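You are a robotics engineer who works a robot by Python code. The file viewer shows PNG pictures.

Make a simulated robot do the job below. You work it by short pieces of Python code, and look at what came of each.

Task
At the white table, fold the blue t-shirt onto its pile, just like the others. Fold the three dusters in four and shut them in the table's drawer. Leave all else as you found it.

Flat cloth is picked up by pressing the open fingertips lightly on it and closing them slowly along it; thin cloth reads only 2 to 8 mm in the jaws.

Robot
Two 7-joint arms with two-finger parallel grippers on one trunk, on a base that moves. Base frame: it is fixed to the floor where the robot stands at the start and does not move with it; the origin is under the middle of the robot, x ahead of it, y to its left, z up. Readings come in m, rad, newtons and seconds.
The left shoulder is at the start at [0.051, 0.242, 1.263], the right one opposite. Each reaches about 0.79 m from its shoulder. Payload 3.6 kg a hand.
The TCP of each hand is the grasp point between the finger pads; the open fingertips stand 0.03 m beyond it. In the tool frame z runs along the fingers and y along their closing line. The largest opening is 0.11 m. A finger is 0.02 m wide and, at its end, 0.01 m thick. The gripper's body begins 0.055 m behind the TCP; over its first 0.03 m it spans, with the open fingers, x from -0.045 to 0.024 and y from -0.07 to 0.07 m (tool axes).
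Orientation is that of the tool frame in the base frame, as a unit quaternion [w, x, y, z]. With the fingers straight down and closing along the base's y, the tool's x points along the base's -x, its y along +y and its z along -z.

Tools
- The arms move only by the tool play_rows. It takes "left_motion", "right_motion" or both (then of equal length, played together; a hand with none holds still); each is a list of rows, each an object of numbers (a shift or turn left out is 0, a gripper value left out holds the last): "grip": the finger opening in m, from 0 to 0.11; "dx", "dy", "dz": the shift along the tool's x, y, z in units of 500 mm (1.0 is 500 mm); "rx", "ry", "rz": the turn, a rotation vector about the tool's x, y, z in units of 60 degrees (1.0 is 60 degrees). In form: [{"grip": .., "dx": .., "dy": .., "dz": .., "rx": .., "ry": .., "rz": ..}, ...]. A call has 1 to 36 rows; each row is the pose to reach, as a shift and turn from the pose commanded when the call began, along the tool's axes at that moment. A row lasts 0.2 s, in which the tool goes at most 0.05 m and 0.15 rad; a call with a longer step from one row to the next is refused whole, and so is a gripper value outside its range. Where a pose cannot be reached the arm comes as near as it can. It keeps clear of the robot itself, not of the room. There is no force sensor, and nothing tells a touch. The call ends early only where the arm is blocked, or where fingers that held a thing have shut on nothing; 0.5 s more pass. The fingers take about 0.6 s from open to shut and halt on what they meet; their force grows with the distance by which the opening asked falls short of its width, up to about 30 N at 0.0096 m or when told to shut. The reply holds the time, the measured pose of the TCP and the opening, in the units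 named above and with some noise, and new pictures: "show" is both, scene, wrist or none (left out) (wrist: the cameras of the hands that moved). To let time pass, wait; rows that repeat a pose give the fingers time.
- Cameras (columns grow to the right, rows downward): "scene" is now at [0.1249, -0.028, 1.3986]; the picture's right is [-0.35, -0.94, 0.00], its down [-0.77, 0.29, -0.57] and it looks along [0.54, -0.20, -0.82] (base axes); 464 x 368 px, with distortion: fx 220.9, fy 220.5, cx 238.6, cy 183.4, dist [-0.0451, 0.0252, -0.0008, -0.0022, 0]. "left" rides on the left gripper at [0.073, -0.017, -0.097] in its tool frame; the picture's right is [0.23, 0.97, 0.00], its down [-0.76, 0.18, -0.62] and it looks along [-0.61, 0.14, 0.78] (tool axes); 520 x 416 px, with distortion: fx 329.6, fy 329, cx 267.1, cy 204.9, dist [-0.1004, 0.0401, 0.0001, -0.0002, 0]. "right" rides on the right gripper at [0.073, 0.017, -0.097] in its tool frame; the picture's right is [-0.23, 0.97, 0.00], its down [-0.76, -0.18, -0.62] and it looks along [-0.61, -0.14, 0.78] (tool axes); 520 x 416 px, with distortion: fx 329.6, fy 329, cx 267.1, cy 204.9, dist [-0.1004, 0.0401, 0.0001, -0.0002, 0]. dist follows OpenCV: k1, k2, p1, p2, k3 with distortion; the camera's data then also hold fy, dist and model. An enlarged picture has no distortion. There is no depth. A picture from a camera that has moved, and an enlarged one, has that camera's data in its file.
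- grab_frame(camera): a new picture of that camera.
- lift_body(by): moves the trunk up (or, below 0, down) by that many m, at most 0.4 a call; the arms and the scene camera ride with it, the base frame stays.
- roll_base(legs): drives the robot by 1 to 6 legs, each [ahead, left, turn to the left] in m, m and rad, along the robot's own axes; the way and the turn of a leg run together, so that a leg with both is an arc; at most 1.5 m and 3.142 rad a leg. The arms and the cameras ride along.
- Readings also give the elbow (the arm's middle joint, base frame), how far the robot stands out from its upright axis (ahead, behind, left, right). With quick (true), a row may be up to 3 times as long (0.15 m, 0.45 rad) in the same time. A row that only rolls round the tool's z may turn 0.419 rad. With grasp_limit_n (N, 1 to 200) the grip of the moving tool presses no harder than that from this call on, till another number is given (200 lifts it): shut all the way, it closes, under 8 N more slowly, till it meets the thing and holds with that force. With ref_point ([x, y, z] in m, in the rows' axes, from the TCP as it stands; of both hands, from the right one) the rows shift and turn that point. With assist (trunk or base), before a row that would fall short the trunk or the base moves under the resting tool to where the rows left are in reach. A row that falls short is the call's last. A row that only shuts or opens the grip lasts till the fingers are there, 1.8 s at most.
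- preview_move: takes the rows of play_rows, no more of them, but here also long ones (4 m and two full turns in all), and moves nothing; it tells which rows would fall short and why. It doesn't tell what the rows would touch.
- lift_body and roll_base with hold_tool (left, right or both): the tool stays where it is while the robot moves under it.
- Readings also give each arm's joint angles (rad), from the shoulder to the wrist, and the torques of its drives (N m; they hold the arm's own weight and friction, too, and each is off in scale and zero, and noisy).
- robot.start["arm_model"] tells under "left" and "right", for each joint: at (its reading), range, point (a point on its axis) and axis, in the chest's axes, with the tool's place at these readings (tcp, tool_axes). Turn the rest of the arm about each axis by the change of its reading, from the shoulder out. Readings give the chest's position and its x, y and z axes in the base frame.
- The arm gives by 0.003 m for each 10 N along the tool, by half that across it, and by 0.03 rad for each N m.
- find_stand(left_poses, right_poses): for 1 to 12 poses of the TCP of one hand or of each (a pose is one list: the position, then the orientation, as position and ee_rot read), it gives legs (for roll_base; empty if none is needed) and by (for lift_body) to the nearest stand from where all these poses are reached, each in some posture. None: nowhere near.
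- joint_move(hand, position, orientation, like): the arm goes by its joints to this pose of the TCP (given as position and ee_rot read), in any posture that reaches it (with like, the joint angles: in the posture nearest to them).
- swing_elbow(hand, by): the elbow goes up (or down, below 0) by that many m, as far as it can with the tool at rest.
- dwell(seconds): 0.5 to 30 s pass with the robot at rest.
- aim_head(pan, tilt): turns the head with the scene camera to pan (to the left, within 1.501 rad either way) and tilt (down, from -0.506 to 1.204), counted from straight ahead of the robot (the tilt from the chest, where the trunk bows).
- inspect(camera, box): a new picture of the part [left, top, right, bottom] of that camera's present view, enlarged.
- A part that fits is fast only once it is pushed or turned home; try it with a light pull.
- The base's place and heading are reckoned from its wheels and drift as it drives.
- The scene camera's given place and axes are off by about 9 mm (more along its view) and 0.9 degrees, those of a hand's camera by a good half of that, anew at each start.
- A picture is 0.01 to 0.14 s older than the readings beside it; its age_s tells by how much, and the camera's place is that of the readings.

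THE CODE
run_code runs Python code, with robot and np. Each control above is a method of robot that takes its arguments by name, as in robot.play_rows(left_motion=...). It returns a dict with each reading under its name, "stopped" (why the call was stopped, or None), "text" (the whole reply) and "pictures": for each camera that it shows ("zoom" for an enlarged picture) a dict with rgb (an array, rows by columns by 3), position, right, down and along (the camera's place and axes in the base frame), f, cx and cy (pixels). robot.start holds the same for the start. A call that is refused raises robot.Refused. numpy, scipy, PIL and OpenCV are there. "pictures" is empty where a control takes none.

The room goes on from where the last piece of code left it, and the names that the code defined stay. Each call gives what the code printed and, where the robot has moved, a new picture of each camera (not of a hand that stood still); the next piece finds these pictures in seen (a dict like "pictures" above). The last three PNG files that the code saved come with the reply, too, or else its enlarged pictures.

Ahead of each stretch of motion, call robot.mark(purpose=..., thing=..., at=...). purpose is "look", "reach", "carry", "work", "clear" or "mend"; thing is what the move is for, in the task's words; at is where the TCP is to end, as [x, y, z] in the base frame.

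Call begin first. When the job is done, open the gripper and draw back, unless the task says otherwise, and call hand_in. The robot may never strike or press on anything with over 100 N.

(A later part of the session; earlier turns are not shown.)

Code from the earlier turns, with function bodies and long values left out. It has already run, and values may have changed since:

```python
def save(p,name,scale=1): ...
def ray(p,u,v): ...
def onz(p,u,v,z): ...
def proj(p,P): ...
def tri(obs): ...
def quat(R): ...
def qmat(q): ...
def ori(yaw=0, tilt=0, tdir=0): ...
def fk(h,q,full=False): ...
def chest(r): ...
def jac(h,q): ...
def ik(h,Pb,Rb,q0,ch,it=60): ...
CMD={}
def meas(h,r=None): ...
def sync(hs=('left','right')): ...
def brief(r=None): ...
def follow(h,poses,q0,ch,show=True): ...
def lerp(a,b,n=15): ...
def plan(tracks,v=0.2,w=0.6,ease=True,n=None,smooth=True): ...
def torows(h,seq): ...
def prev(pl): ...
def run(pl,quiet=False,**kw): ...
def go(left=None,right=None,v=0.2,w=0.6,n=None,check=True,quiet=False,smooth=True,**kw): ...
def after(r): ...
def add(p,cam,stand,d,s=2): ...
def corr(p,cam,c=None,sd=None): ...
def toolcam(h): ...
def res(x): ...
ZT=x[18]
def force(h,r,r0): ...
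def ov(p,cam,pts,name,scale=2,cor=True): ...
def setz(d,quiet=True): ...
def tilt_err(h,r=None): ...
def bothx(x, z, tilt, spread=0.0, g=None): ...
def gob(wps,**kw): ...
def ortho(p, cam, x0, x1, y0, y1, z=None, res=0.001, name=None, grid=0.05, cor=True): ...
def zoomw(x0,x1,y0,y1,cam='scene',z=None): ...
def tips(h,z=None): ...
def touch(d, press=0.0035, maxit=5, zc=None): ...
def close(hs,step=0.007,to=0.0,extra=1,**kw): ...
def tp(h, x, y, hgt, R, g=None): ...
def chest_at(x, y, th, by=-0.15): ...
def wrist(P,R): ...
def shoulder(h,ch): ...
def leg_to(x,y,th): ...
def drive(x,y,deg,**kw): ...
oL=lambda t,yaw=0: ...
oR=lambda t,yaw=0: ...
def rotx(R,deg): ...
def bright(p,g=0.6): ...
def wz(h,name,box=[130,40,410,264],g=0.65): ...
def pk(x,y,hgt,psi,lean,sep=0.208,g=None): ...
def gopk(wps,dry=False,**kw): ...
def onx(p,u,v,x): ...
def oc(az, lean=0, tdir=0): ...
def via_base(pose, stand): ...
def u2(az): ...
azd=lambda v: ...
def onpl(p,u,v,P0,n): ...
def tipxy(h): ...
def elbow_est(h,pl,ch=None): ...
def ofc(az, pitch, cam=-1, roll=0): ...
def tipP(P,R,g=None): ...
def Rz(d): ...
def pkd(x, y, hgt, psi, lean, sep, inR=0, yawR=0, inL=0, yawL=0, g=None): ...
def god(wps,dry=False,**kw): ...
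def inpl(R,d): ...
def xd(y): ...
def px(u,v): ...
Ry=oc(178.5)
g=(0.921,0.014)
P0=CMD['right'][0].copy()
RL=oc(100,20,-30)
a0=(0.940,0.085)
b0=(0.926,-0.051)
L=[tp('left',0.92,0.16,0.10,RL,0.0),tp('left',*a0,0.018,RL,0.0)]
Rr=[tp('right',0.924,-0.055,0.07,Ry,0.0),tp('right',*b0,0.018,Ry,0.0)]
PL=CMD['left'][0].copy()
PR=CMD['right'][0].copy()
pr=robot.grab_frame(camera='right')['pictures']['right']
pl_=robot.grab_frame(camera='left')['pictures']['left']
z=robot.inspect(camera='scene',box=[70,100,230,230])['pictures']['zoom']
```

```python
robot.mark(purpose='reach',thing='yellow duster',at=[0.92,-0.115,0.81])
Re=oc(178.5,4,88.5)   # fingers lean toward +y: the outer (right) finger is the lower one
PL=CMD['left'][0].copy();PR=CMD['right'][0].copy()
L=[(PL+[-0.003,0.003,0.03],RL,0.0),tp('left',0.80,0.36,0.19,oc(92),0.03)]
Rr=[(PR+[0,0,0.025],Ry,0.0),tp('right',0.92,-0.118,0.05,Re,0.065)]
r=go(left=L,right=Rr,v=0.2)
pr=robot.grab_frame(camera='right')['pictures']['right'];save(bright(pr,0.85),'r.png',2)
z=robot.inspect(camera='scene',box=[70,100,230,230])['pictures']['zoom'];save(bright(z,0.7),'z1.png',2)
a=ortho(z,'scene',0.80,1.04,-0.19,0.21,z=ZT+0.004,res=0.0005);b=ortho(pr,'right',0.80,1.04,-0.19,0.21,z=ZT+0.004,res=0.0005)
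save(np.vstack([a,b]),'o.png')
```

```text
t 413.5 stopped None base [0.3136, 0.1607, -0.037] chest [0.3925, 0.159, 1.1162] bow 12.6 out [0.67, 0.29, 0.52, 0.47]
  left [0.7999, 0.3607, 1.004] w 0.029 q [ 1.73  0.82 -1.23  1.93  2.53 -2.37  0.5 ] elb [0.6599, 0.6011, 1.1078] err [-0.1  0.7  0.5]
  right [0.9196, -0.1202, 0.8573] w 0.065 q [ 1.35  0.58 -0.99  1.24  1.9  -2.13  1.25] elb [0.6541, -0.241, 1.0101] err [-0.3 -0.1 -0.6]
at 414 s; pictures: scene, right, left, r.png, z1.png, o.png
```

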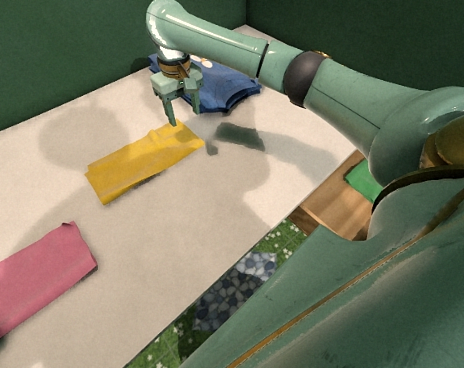

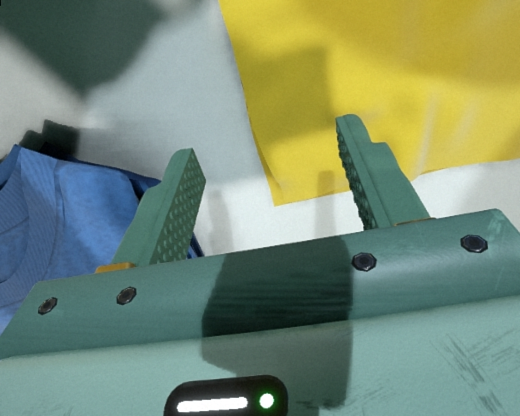

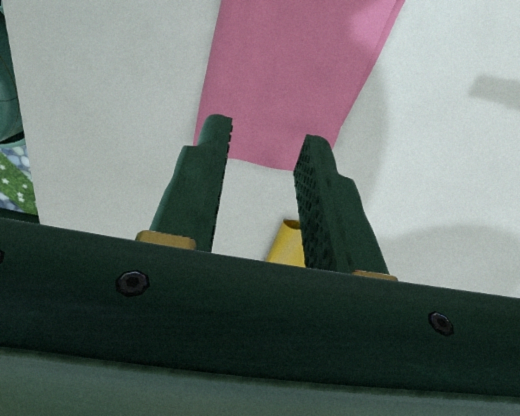

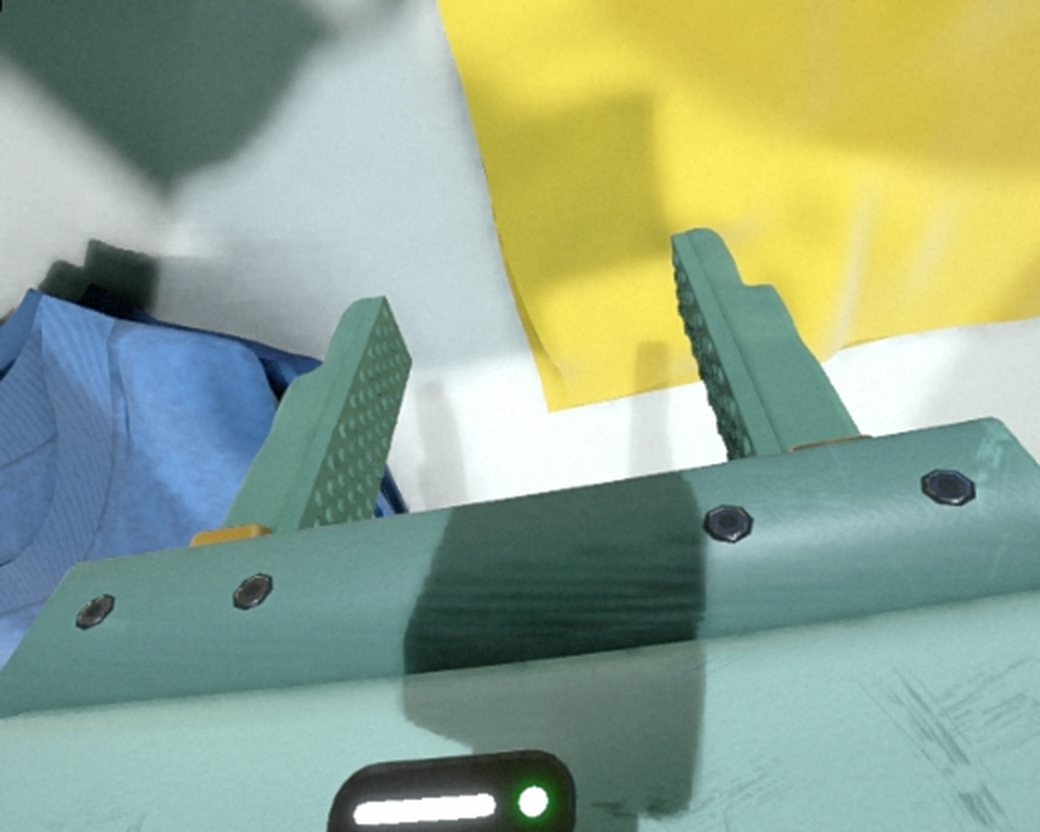

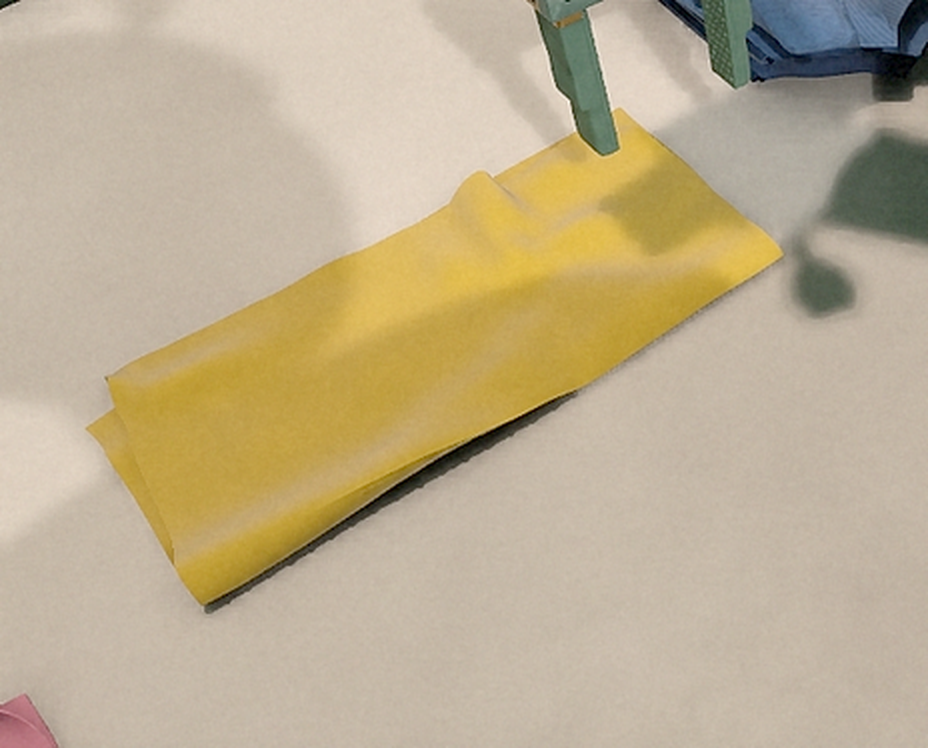

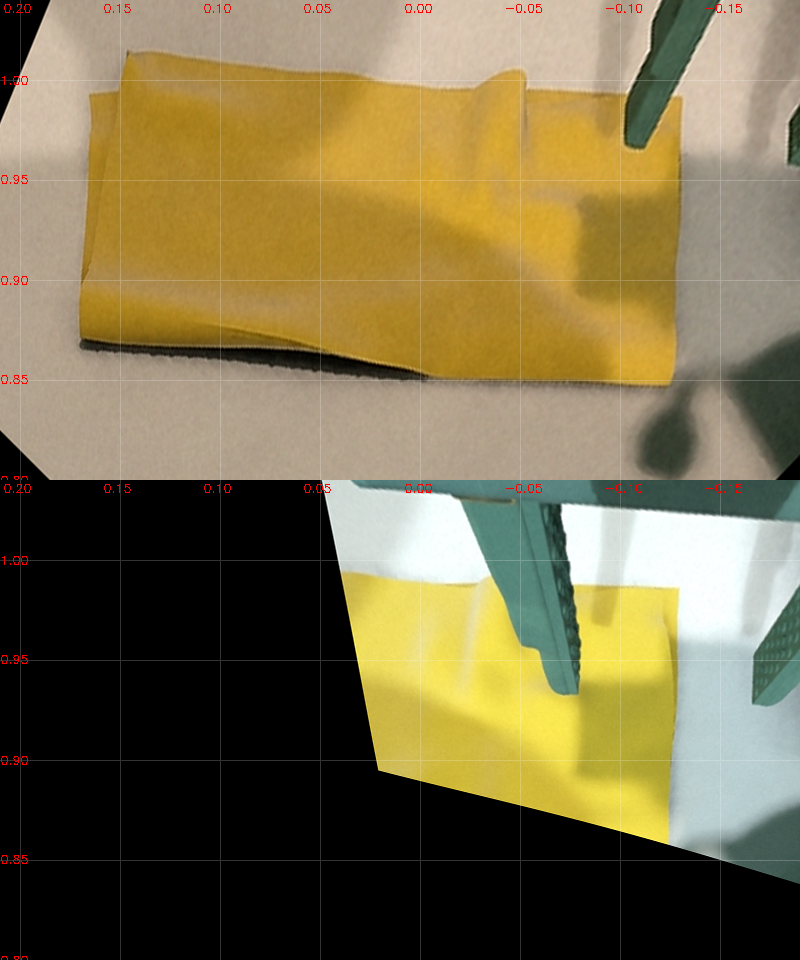

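```python
def endpose(xin,yin,zin,w,az,dh=0.0035):
    w_=max(w,0.008);t=np.degrees(np.arcsin(dh/(w_+0.01)));R=oc(az,t,az-90)
    return (np.array([xin,yin,zin])-R@np.array([0,w_/2+0.005,0.03]),R,w)
def endpinch(xin,yin,az,w0=0.055,press=0.004):
    zin=0.8075-0.03
    go(right=[endpose(xin,yin,zin+0.012,w0,az)],v=0.1,quiet=True)
    zc=endpose(xin,yin,zin,w0,az)[0][2]
    r=touch({'right':None},press=press,zc={'right':zc})
    zin+=CMD['right'][0][2]-zc
    ws=list(np.linspace(w0,0.008,8)[1:])+[0,0]
    return run({'right':[endpose(xin,yin,zin,w,az) for w in ws]})
r=endpinch(0.920,-0.083,177.5)
pr=robot.grab_frame(camera='right')['pictures']['right'];save(bright(pr,0.85),'r.png',2)
z=robot.inspect(camera='scene',box=[140,100,230,175])['pictures']['zoom'];save(bright(z,0.7),'z1.png',2)
```

```text
touch {'right': (0.8067, np.float64(0.005))}
t 422.5 stopped None base [0.3136, 0.1607, -0.037] chest [0.3911, 0.1588, 1.1162] bow 12.6 out [0.67, 0.29, 0.52, 0.46]
  left [0.7988, 0.3602, 1.0045] w 0.029 q [ 1.73  0.82 -1.23  1.93  2.53 -2.37  0.5 ] elb [0.6599, 0.6011, 1.1078] err [-1.2  0.2  1. ]
  right [0.9187, -0.1015, 0.8065] w 0.0027 q [ 1.24  0.54 -0.93  1.18  1.8  -1.93  1.11] elb [0.6449, -0.232, 0.9799] err [-0.7 -3.9  5.3]
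at 423 s; pictures: scene, right, r.png, z1.png
```

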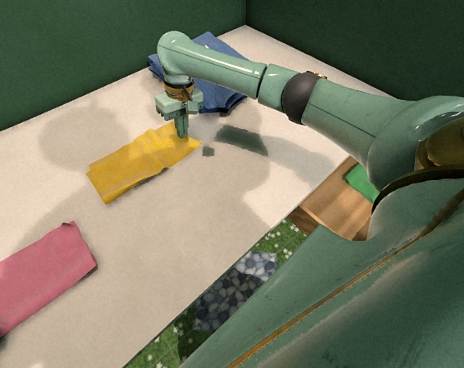

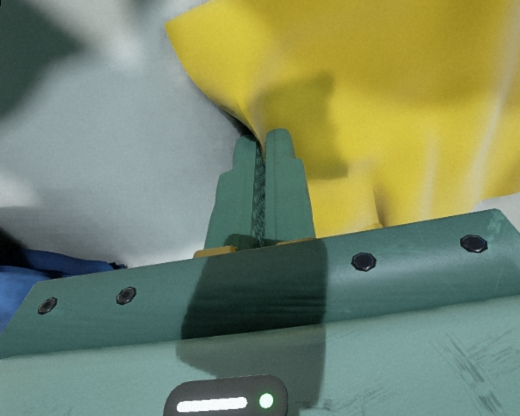

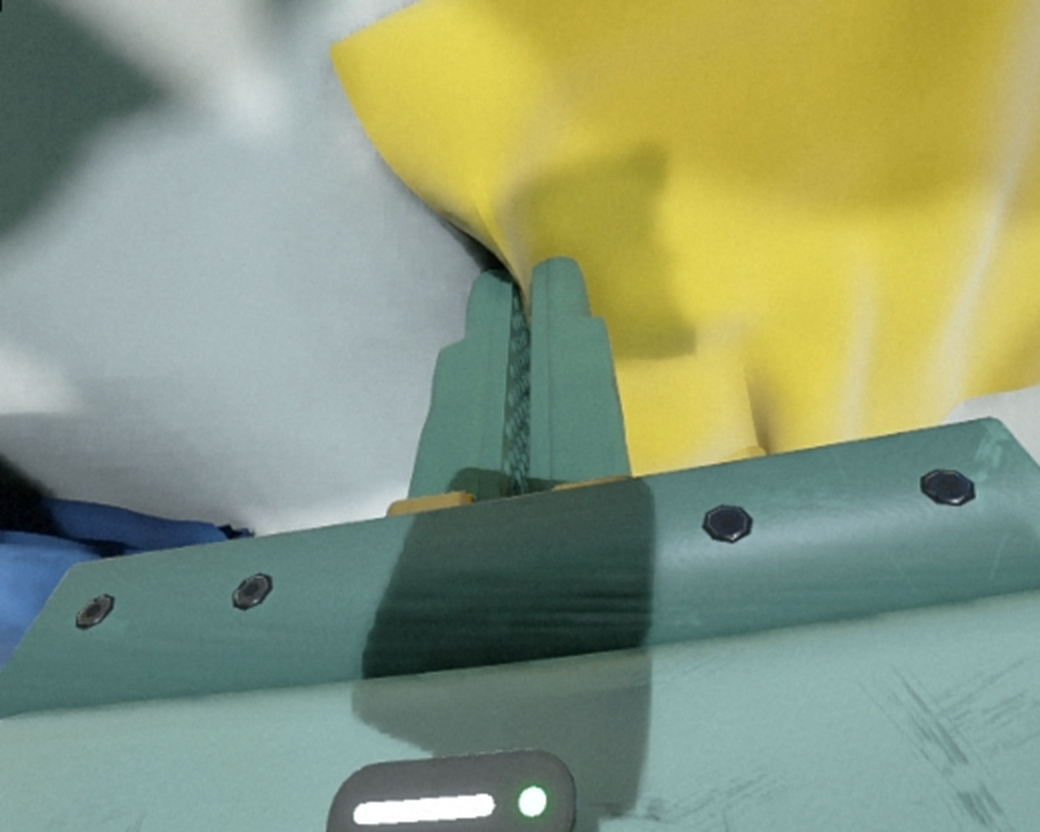

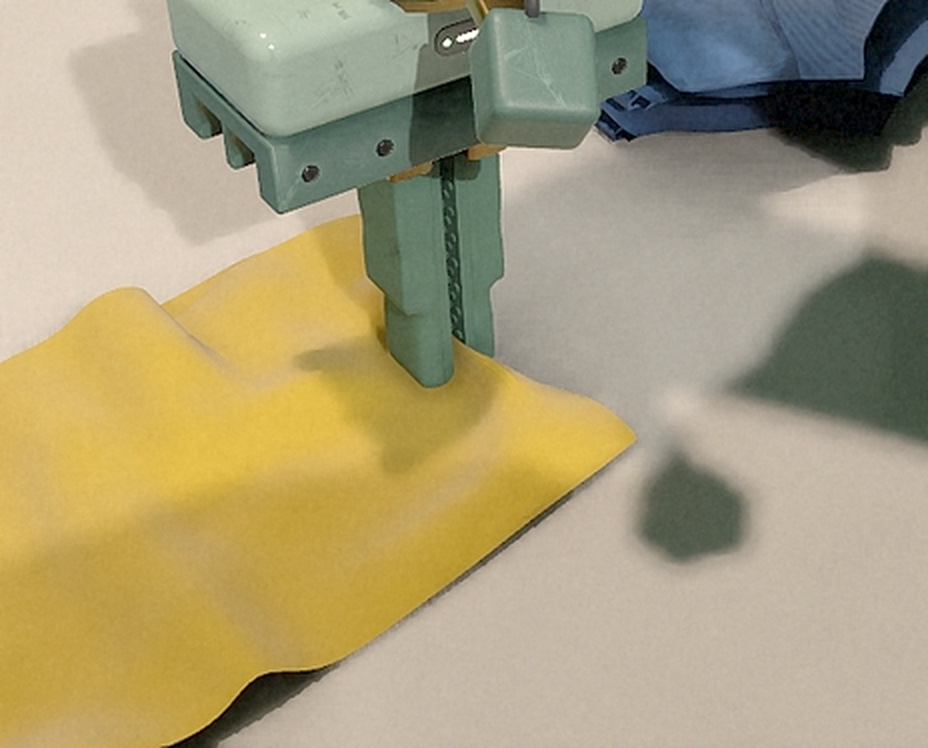

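```python
robot.mark(purpose='work',thing='yellow duster',at=[0.90,0.0,1.10])
Rv=oc(177.5,6,87.5)
r=go(right=[tp('right',0.92,-0.075,0.06,Rv,0)],v=0.08)
pr=robot.grab_frame(camera='right')['pictures']['right'];save(bright(pr,0.85),'r.png',2)
z=robot.inspect(camera='scene',box=[120,90,230,180])['pictures']['zoom'];save(bright(z,0.7),'z1.png',2)
```

```text
t 424.4 stopped None base [0.3136, 0.1607, -0.037] chest [0.3925, 0.1589, 1.1161] bow 12.6 out [0.67, 0.29, 0.52, 0.46]
  left [0.8, 0.3604, 1.0039] w 0.029 q [ 1.73  0.82 -1.23  1.93  2.53 -2.37  0.5 ] elb [0.6599, 0.6011, 1.1078] err [0.  0.4 0.4]
  right [0.9201, -0.079, 0.8675] w 0.0026 q [ 1.38  0.53 -1.01  1.27  1.93 -2.11  1.34] elb [0.6629, -0.228, 1.0131] err [ 0.2 -0.9 -0.3]
at 425 s; pictures: scene, right, r.png, z1.png
```

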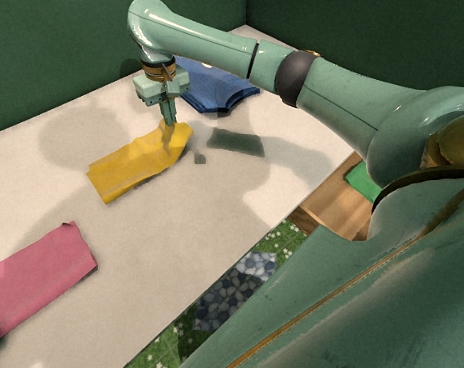

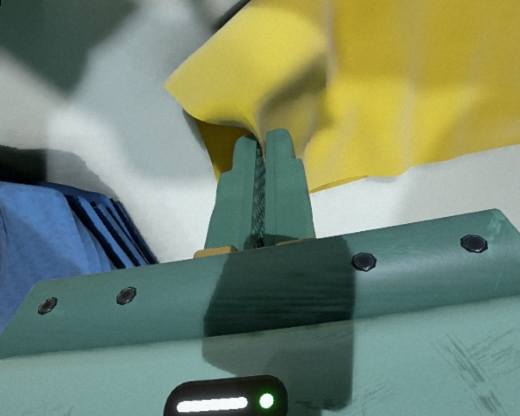

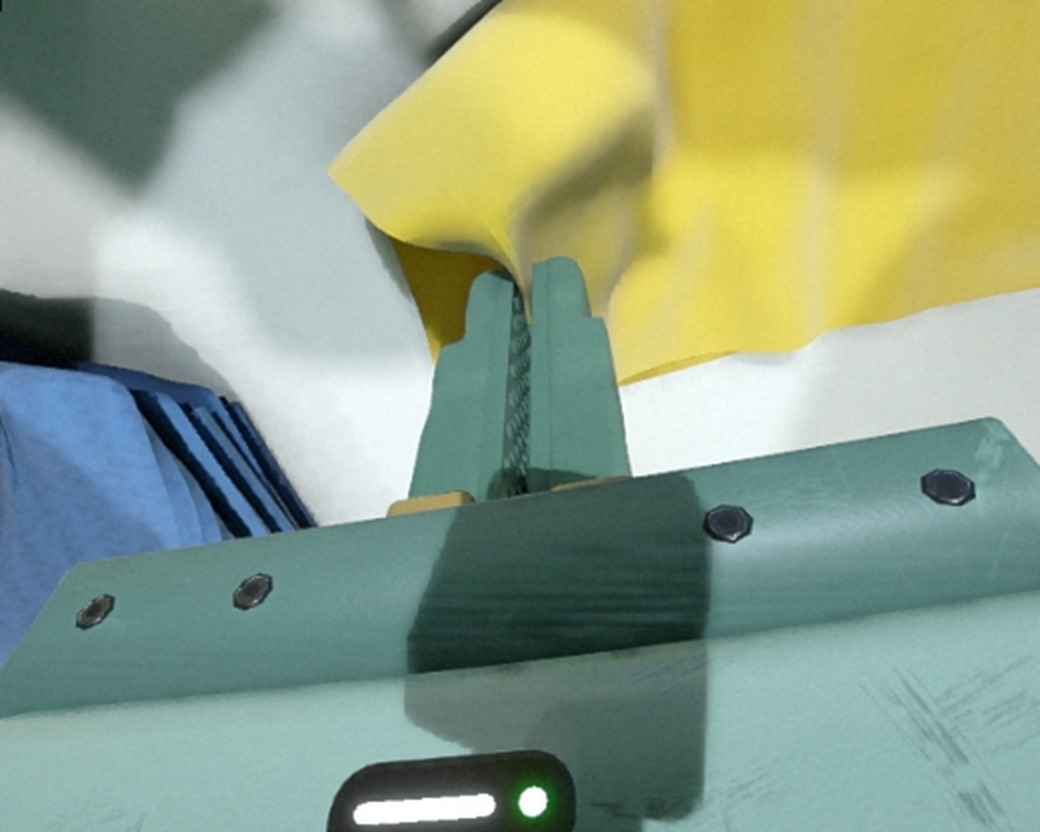

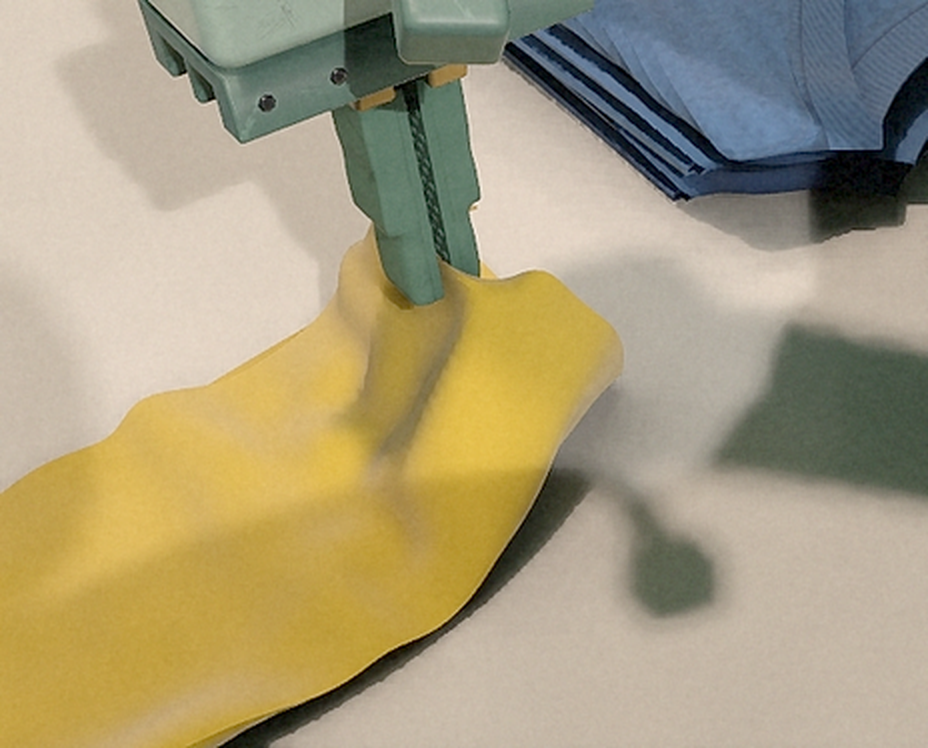

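```python
z=robot.inspect(camera='scene',box=[70,100,230,230])['pictures']['zoom'];save(bright(z,0.7),'z1.png',2)
a=ortho(z,'scene',0.80,1.04,-0.19,0.21,z=ZT+0.004,res=0.0005);b=ortho(pr,'right',0.80,1.04,-0.19,0.21,z=ZT+0.002,res=0.0005)
save(np.vstack([a,b]),'o.png')
qr=corr(pr,'right');print([np.round(onz(qr,*px(*a),ZT+0.002)[:2],4) for a in [(392,243),(436,360),(622,385),(730,352)]])
wz('right','z2.png',[130,40,380,240],0.55);
```

```text
[array([ 0.9168, -0.1149]), array([ 0.961 , -0.1177]), array([ 0.9932, -0.0585]), array([ 0.9922, -0.0182])]
at 425 s; pictures: z1.png, o.png, z2.png
```

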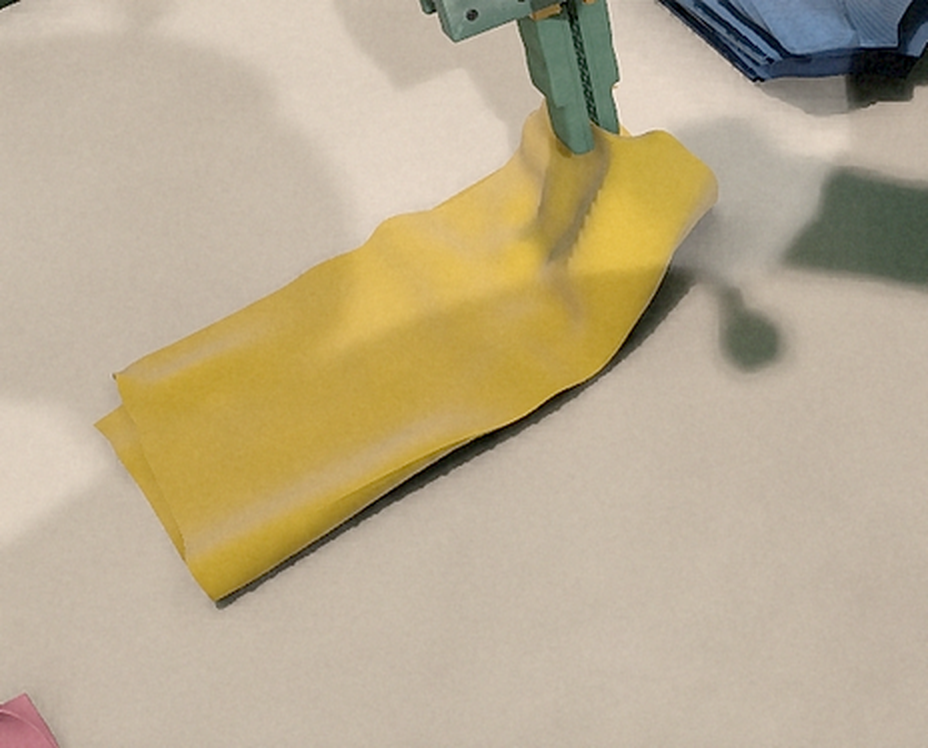

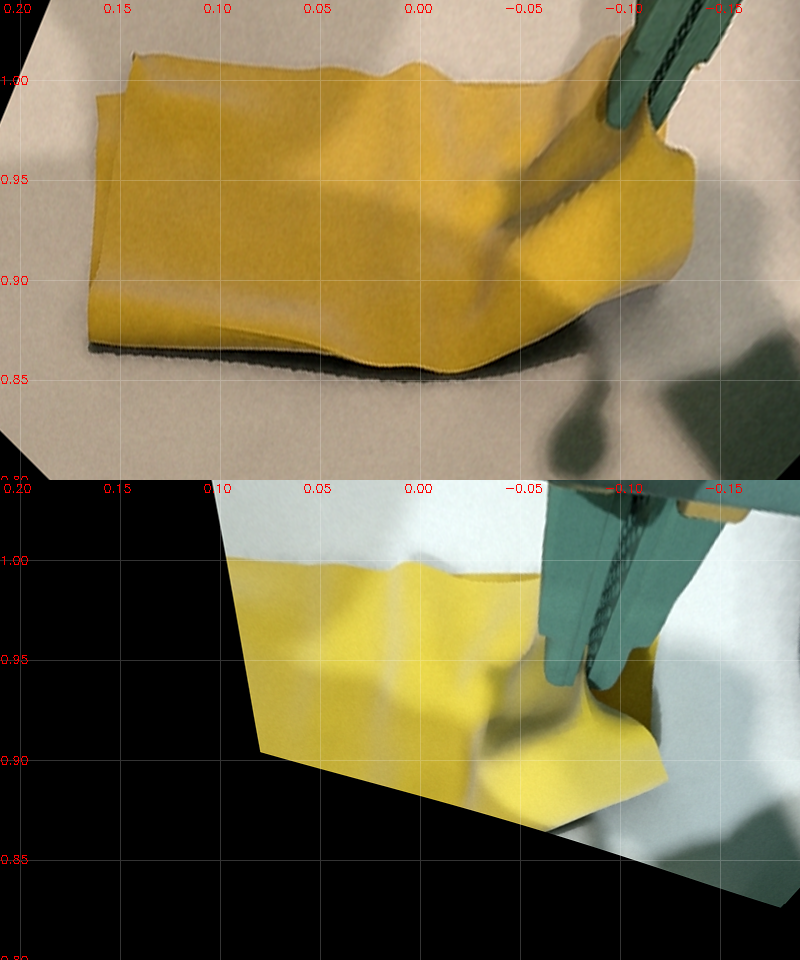

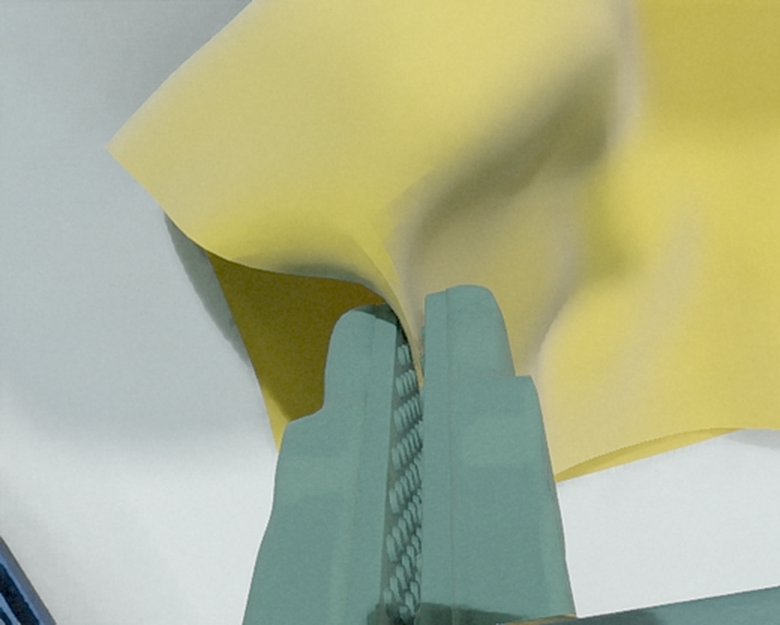

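```python
robot.mark(purpose='mend',thing='yellow duster',at=[0.92,-0.10,0.81])
Rv=oc(177.5,2,87.5)
r=go(right=[tp('right',0.92,-0.094,0.025,Rv,0),tp('right',0.92,-0.096,0.006,Rv,0)],v=0.08,quiet=True)
r=go(right=[tp('right',0.92,-0.104,0.008,Rv,0.03),tp('right',0.92,-0.100,0.028,Rv,0.075)],v=0.06)
pr=robot.grab_frame(camera='right')['pictures']['right'];save(bright(pr,0.85),'r.png',2)
z=robot.inspect(camera='scene',box=[70,100,230,230])['pictures']['zoom'];save(bright(z,0.7),'z1.png',2)
a=ortho(z,'scene',0.80,1.04,-0.19,0.21,z=ZT+0.004,res=0.0005);b=ortho(pr,'right',0.80,1.04,-0.19,0.21,z=ZT+0.002,res=0.0005)
save(np.vstack([a,b]),'o.png')
```

```text
t 427.3 stopped None base [0.3136, 0.1607, -0.037] chest [0.3924, 0.159, 1.1162] bow 12.6 out [0.67, 0.29, 0.52, 0.46]
  left [0.8, 0.3605, 1.0038] w 0.029 q [ 1.73  0.82 -1.23  1.93  2.53 -2.37  0.5 ] elb [0.6599, 0.6011, 1.1078] err [0.  0.5 0.3]
  right [0.9198, -0.102, 0.8354] w 0.075 q [ 1.34  0.54 -1.03  1.23  1.83 -2.07  1.28] elb [0.657, -0.23, 1.0019] err [-0.2 -1.  -0.6]
at 427 s; pictures: scene, right, r.png, z1.png, o.png
```

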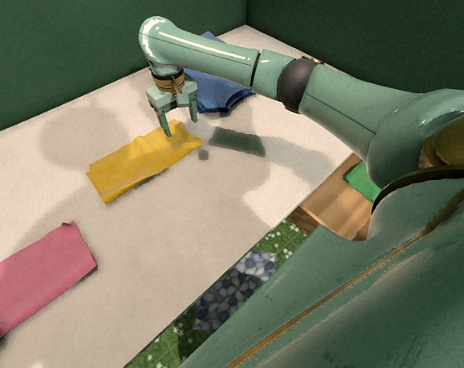

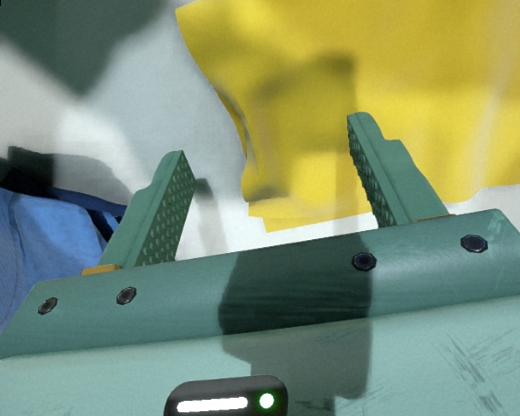

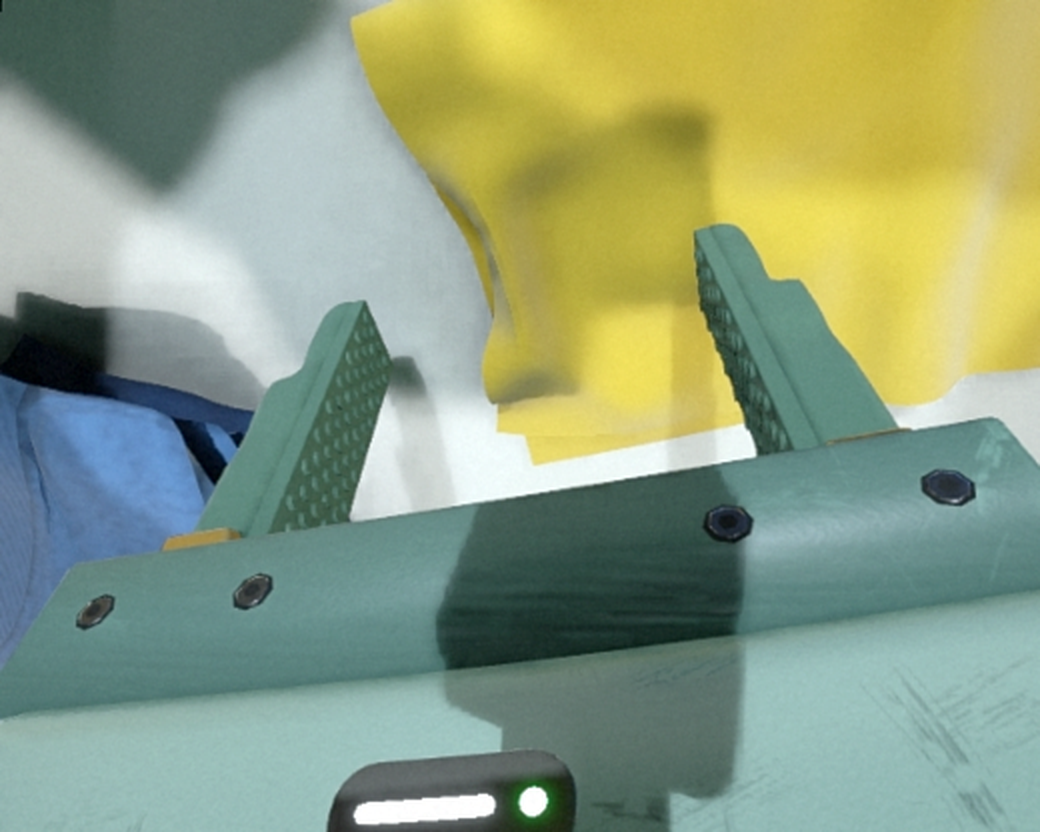

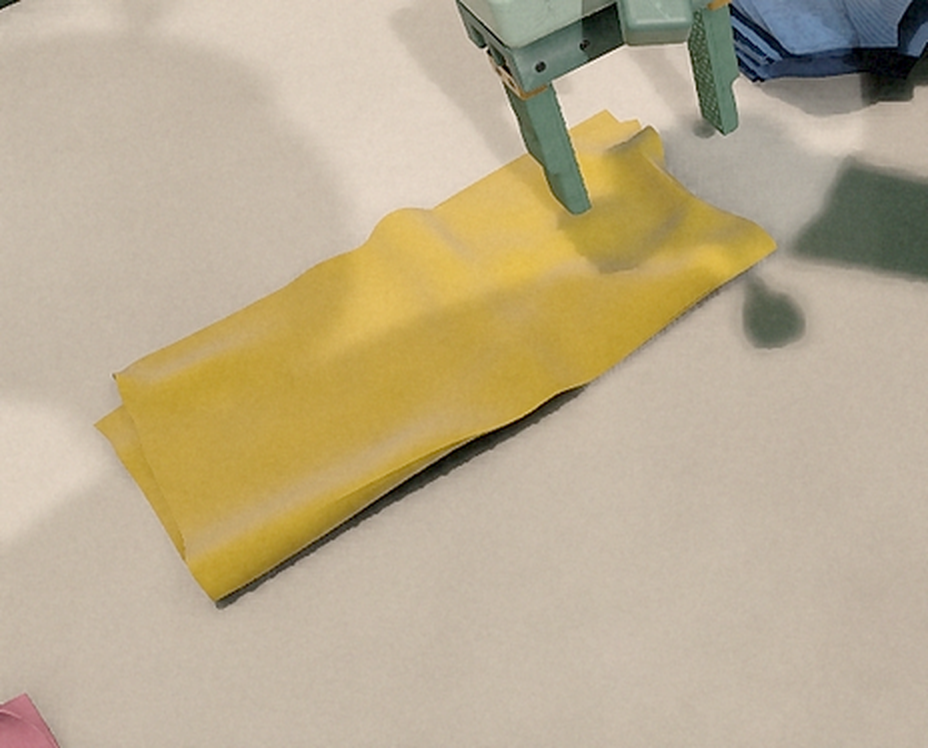

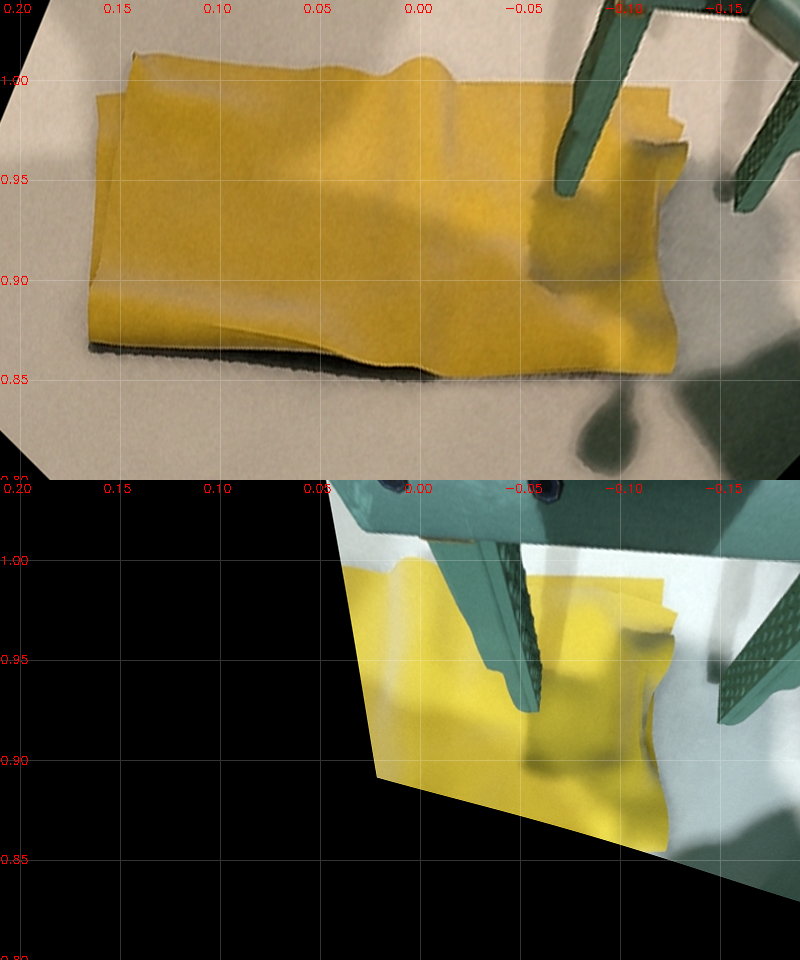

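```python
def endpinch(xin,yin,az,w0=0.075,press=0.0045,dh=0.001):
    zin=0.8075-0.03
    go(right=[endpose(xin,yin,zin+0.014,w0,az,dh)],v=0.1,quiet=True)
    zc=endpose(xin,yin,zin,w0,az,dh)[0][2]
    r=touch({'right':None},press=press,zc={'right':zc})
    zin+=CMD['right'][0][2]-zc
    ws=list(np.linspace(w0,0.008,11)[1:])+[0,0]
    return run({'right':[endpose(xin,yin,zin,w,az,dh) for w in ws]})
robot.mark(purpose='reach',thing='yellow duster',at=[0.922,-0.055,0.805])
r=endpinch(0.923,-0.046,177.5)
pr=robot.grab_frame(camera='right')['pictures']['right'];save(bright(pr,0.85),'r.png',2)
z=robot.inspect(camera='scene',box=[120,100,220,180])['pictures']['zoom'];save(bright(z,0.7),'z1.png',2)
```

```text
touch {'right': (0.8059, np.float64(0.0034))}
t 431.4 stopped None base [0.3136, 0.1607, -0.037] chest [0.3918, 0.159, 1.1163] bow 12.6 out [0.67, 0.29, 0.52, 0.43]
  left [0.7992, 0.3607, 1.004] w 0.029 q [ 1.73  0.82 -1.23  1.93  2.53 -2.37  0.5 ] elb [0.6599, 0.6011, 1.1078] err [-0.8  0.7  0.5]
  right [0.9228, -0.0583, 0.8064] w 0.0048 q [ 1.3   0.43 -1.04  1.17  1.74 -1.99  1.27] elb [0.6651, -0.2001, 0.9869] err [ 0.3 -1.7  3.9]
at 431 s; pictures: scene, right, r.png, z1.png
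```

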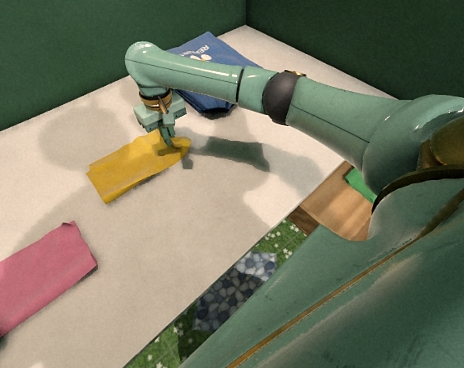

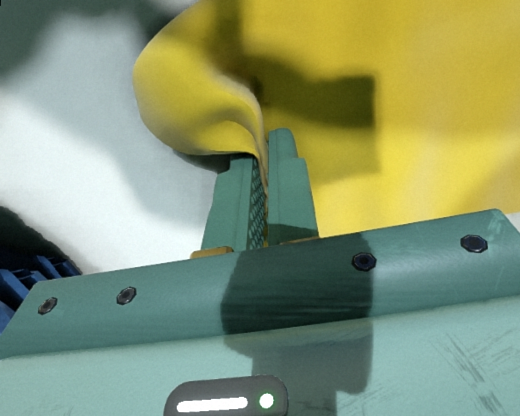

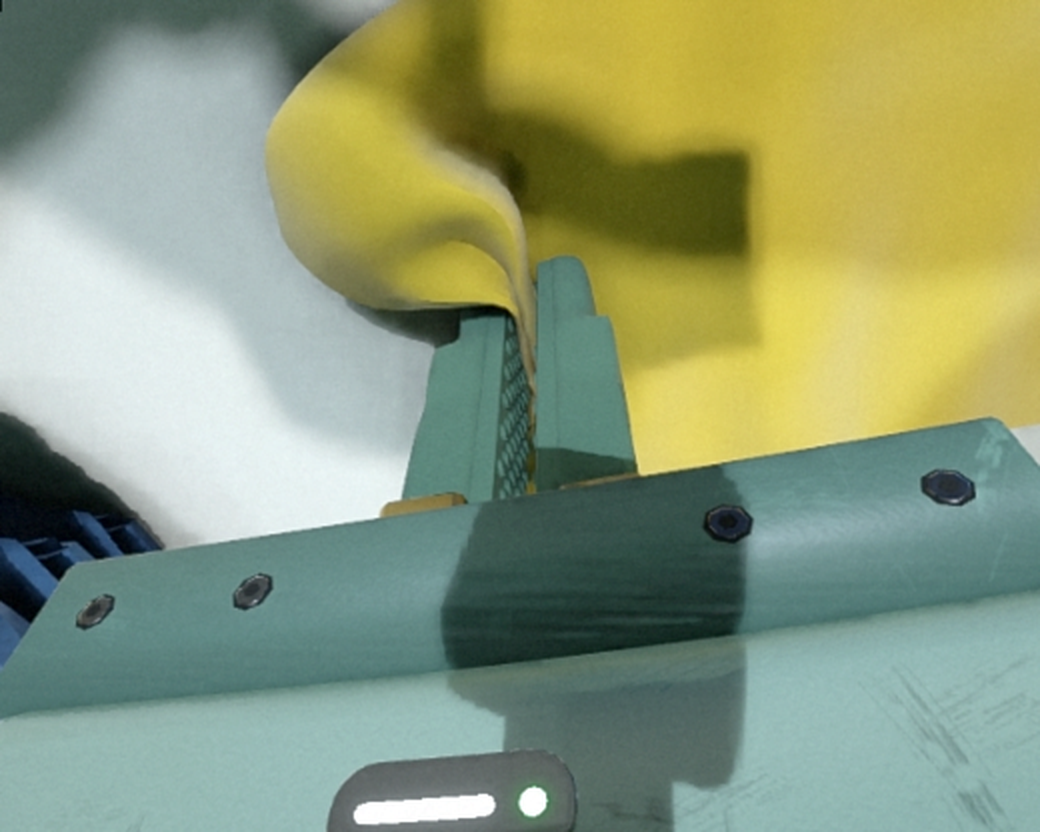

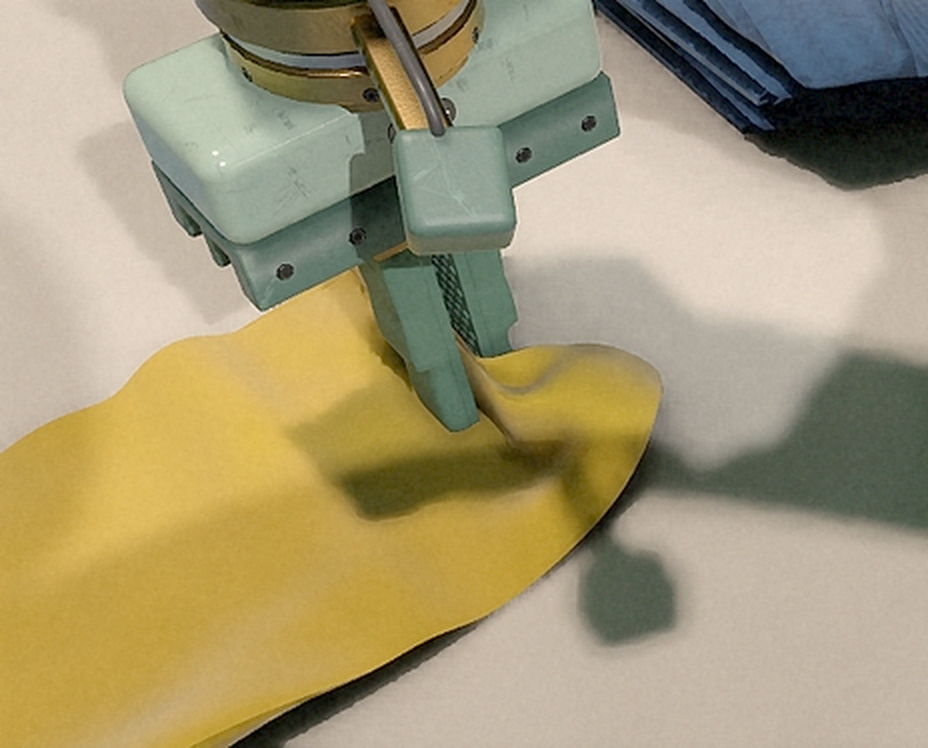

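```python
robot.mark(purpose='work',thing='yellow duster',at=[0.88,0.0,1.09])
r=go(right=[tp('right',0.922,-0.045,0.06,Rv,0)],v=0.08)
pr=robot.grab_frame(camera='right')['pictures']['right'];save(bright(pr,0.85),'r.png',2)
z=robot.inspect(camera='scene',box=[100,90,220,190])['pictures']['zoom'];save(bright(z,0.7),'z1.png',2)
```

```text
t 433.2 stopped None base [0.3136, 0.1607, -0.037] chest [0.3921, 0.1592, 1.1172] bow 12.6 out [0.66, 0.29, 0.52, 0.43]
  left [0.8, 0.3605, 1.0037] w 0.029 q [ 1.73  0.82 -1.23  1.93  2.52 -2.37  0.5 ] elb [0.6602, 0.6012, 1.109] err [0.  0.5 0.2]
  right [0.9218, -0.0468, 0.868] w 0.0045 q [ 1.4   0.44 -1.05  1.24  1.9  -2.17  1.44] elb [0.6763, -0.2021, 1.0151] err [-0.2 -0.8  0. ]
at 433 s; pictures: scene, right, r.png, z1.png
```

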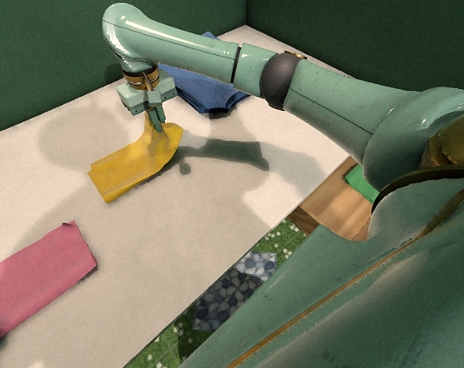

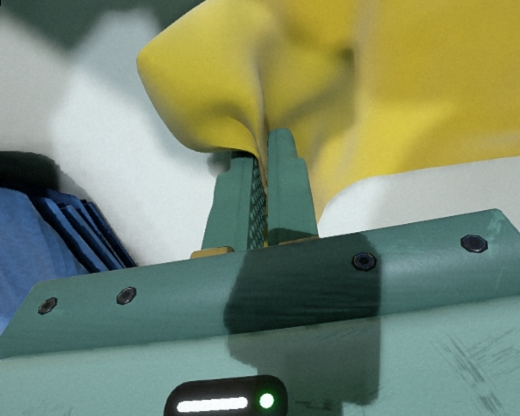

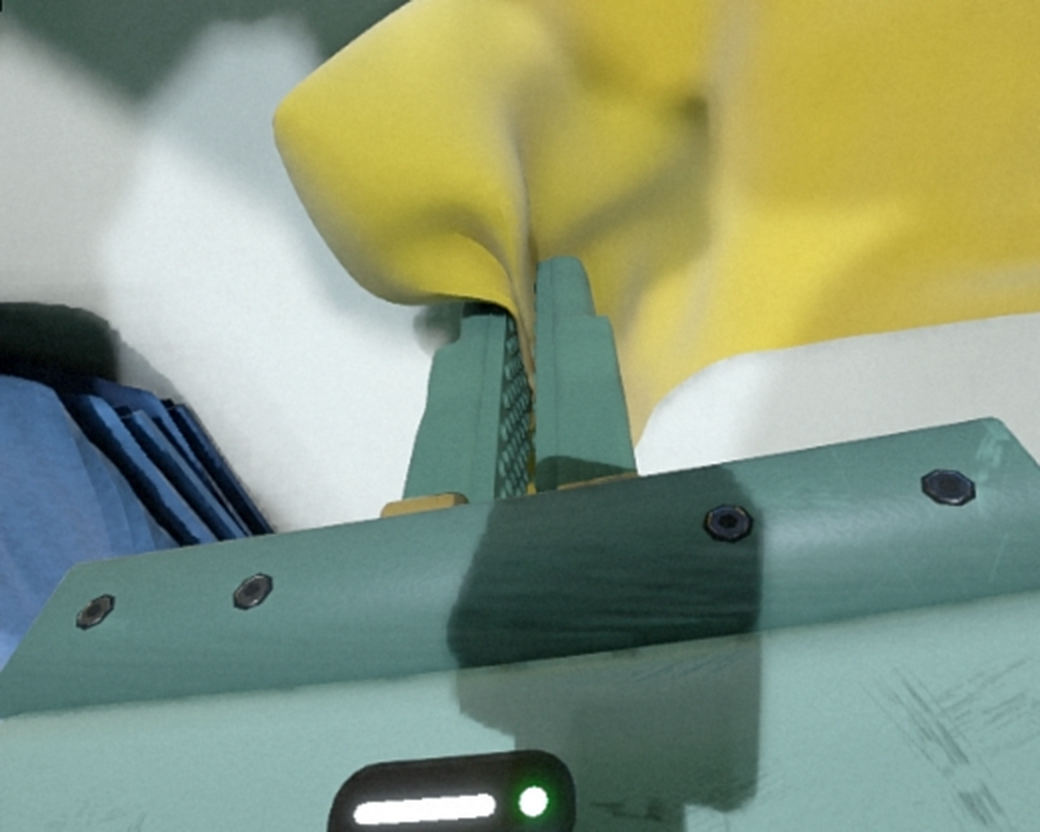

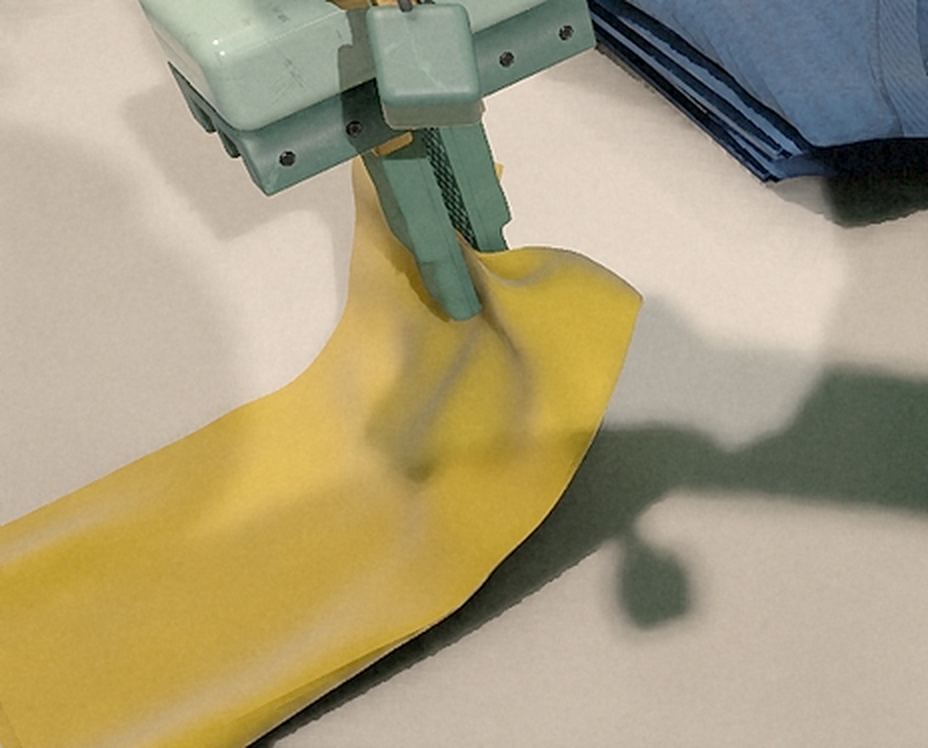

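```python
print([ (j['range']) for j in (robot.start['arm_model']['right']['joints'] if 'joints' in robot.start['arm_model']['right'] else [])] or robot.start['arm_model']['right'])
Rv=oc(177.8)
path=[tp('right',0.915,0.01,0.15,Rv,0),tp('right',0.88,0.04,0.235,oc(177.8,6,0),0),tp('right',0.78,-0.06,0.265,oc(177.8,6,0),0),tp('right',0.64,-0.215,0.265,Rv,0)]
pl=plan({'right':path},v=0.15);print(prev(pl));print(np.round(elbow_est('right',pl),2))
```

```text
{'at': [-0.17226, -0.048, 0.26861, 2.18114, 2.18515, 2.49652, 1.89229], 'range': [[-1.15192, 2.96706], [-0.40143, 2.56563], [-2.56563, 2.56563], [0.03491, 2.51327], [-2.86234, 2.86234], [-2.86234, 2.86234], [-3.00197, 3.00197]], 'point': [[0.0196, -0.1735, 0.0003], [0.0196, -0.2416, 0.0003], [0.0036, -0.2371, -0.0919], [-0.0061, -0.2343, -0.312], [0.0863, -0.2602, -0.2999], [0.2575, -0.3081, -0.2179], [0.2619, -0.3079, -0.2727]], 'axis': [[0.0, -1.0, 0.0001], [-0.9852, 0.0, 0.1711], [-0.1709, 0.0479, -0.9841], [-0.2694, -0.963, -0.0001], [0.8746, -0.2447, 0.4186], [0.8571, 0.2786, -0.4333], [0.0788, 0.0026, -0.9969]], 'slides': [False, False, False, False, False, False, False], 'tcp': [0.2725, -0.3076, -0.4073], 'tool_axes': [[-0.9969, -0.0044, -0.0788], [-0.0046, 1.0, 0.0023], [0.0788, 0.0026, -0.9969]]}
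right hand would fall short: row 21 (row 21: joint 1, 5 at its end (1 is at the shoulder); short by 0.011 m and 0.0 rad; another posture of the arm reaches the last pose; with assist the robot looks for a place from which the rows are in reach)
[-0.21 -0.21 -0.2  -0.19 -0.18 -0.18 -0.18 -0.19 -0.2  -0.23 -0.25 -0.28
 -0.3  -0.32 -0.34 -0.35 -0.37 -0.38 -0.39 -0.39 -0.39]
at 433 s; pictures: scene
```

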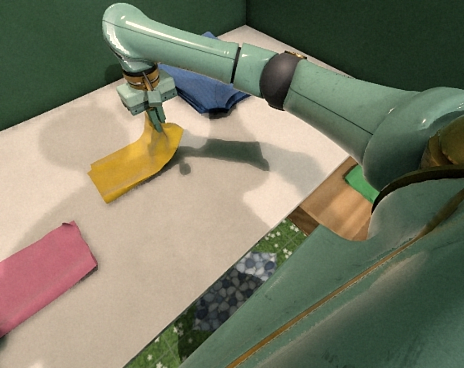

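```python
path=[tp('right',0.915,0.01,0.15,Rv,0),tp('right',0.88,0.035,0.235,oc(177.8,4,0),0),tp('right',0.79,-0.07,0.26,oc(177.8,2,0),0),tp('right',0.695,-0.215,0.26,Rv,0)]
pl=plan({'right':path+[tp('right',0.679,-0.215,0.10,Rv,0)]},v=0.15);t=prev(pl);print(t)
if 'every row' in t:
    robot.mark(purpose='carry',thing='yellow duster',at=[0.445,-0.235,0.90])
    r=go(right=path,v=0.15)
    z=robot.inspect(camera='scene',box=[200,0,400,200])['pictures']['zoom'];save(bright(z,0.7),'z1.png',2)
    pr=robot.grab_frame(camera='right')['pictures']['right'];save(bright(pr,0.85),'r.png',2)
```

```text
every row is in reach
t 437.7 stopped None base [0.3136, 0.1607, -0.037] chest [0.3912, 0.1589, 1.1195] bow 12.4 out [0.53, 0.29, 0.52, 0.61]
  left [0.7999, 0.3605, 1.0035] w 0.029 q [ 1.72  0.82 -1.22  1.93  2.51 -2.37  0.49] elb [0.6591, 0.5999, 1.109] err [-0.1  0.5 -0. ]
  right [0.6943, -0.2147, 1.0673] w 0.0045 q [ 2.13  1.34 -1.45  2.1   2.84 -2.47  1.78] elb [0.4829, -0.383, 1.1522] err [-0.7  0.3 -0.7]
at 438 s; pictures: scene, right, z1.png, r.png
```

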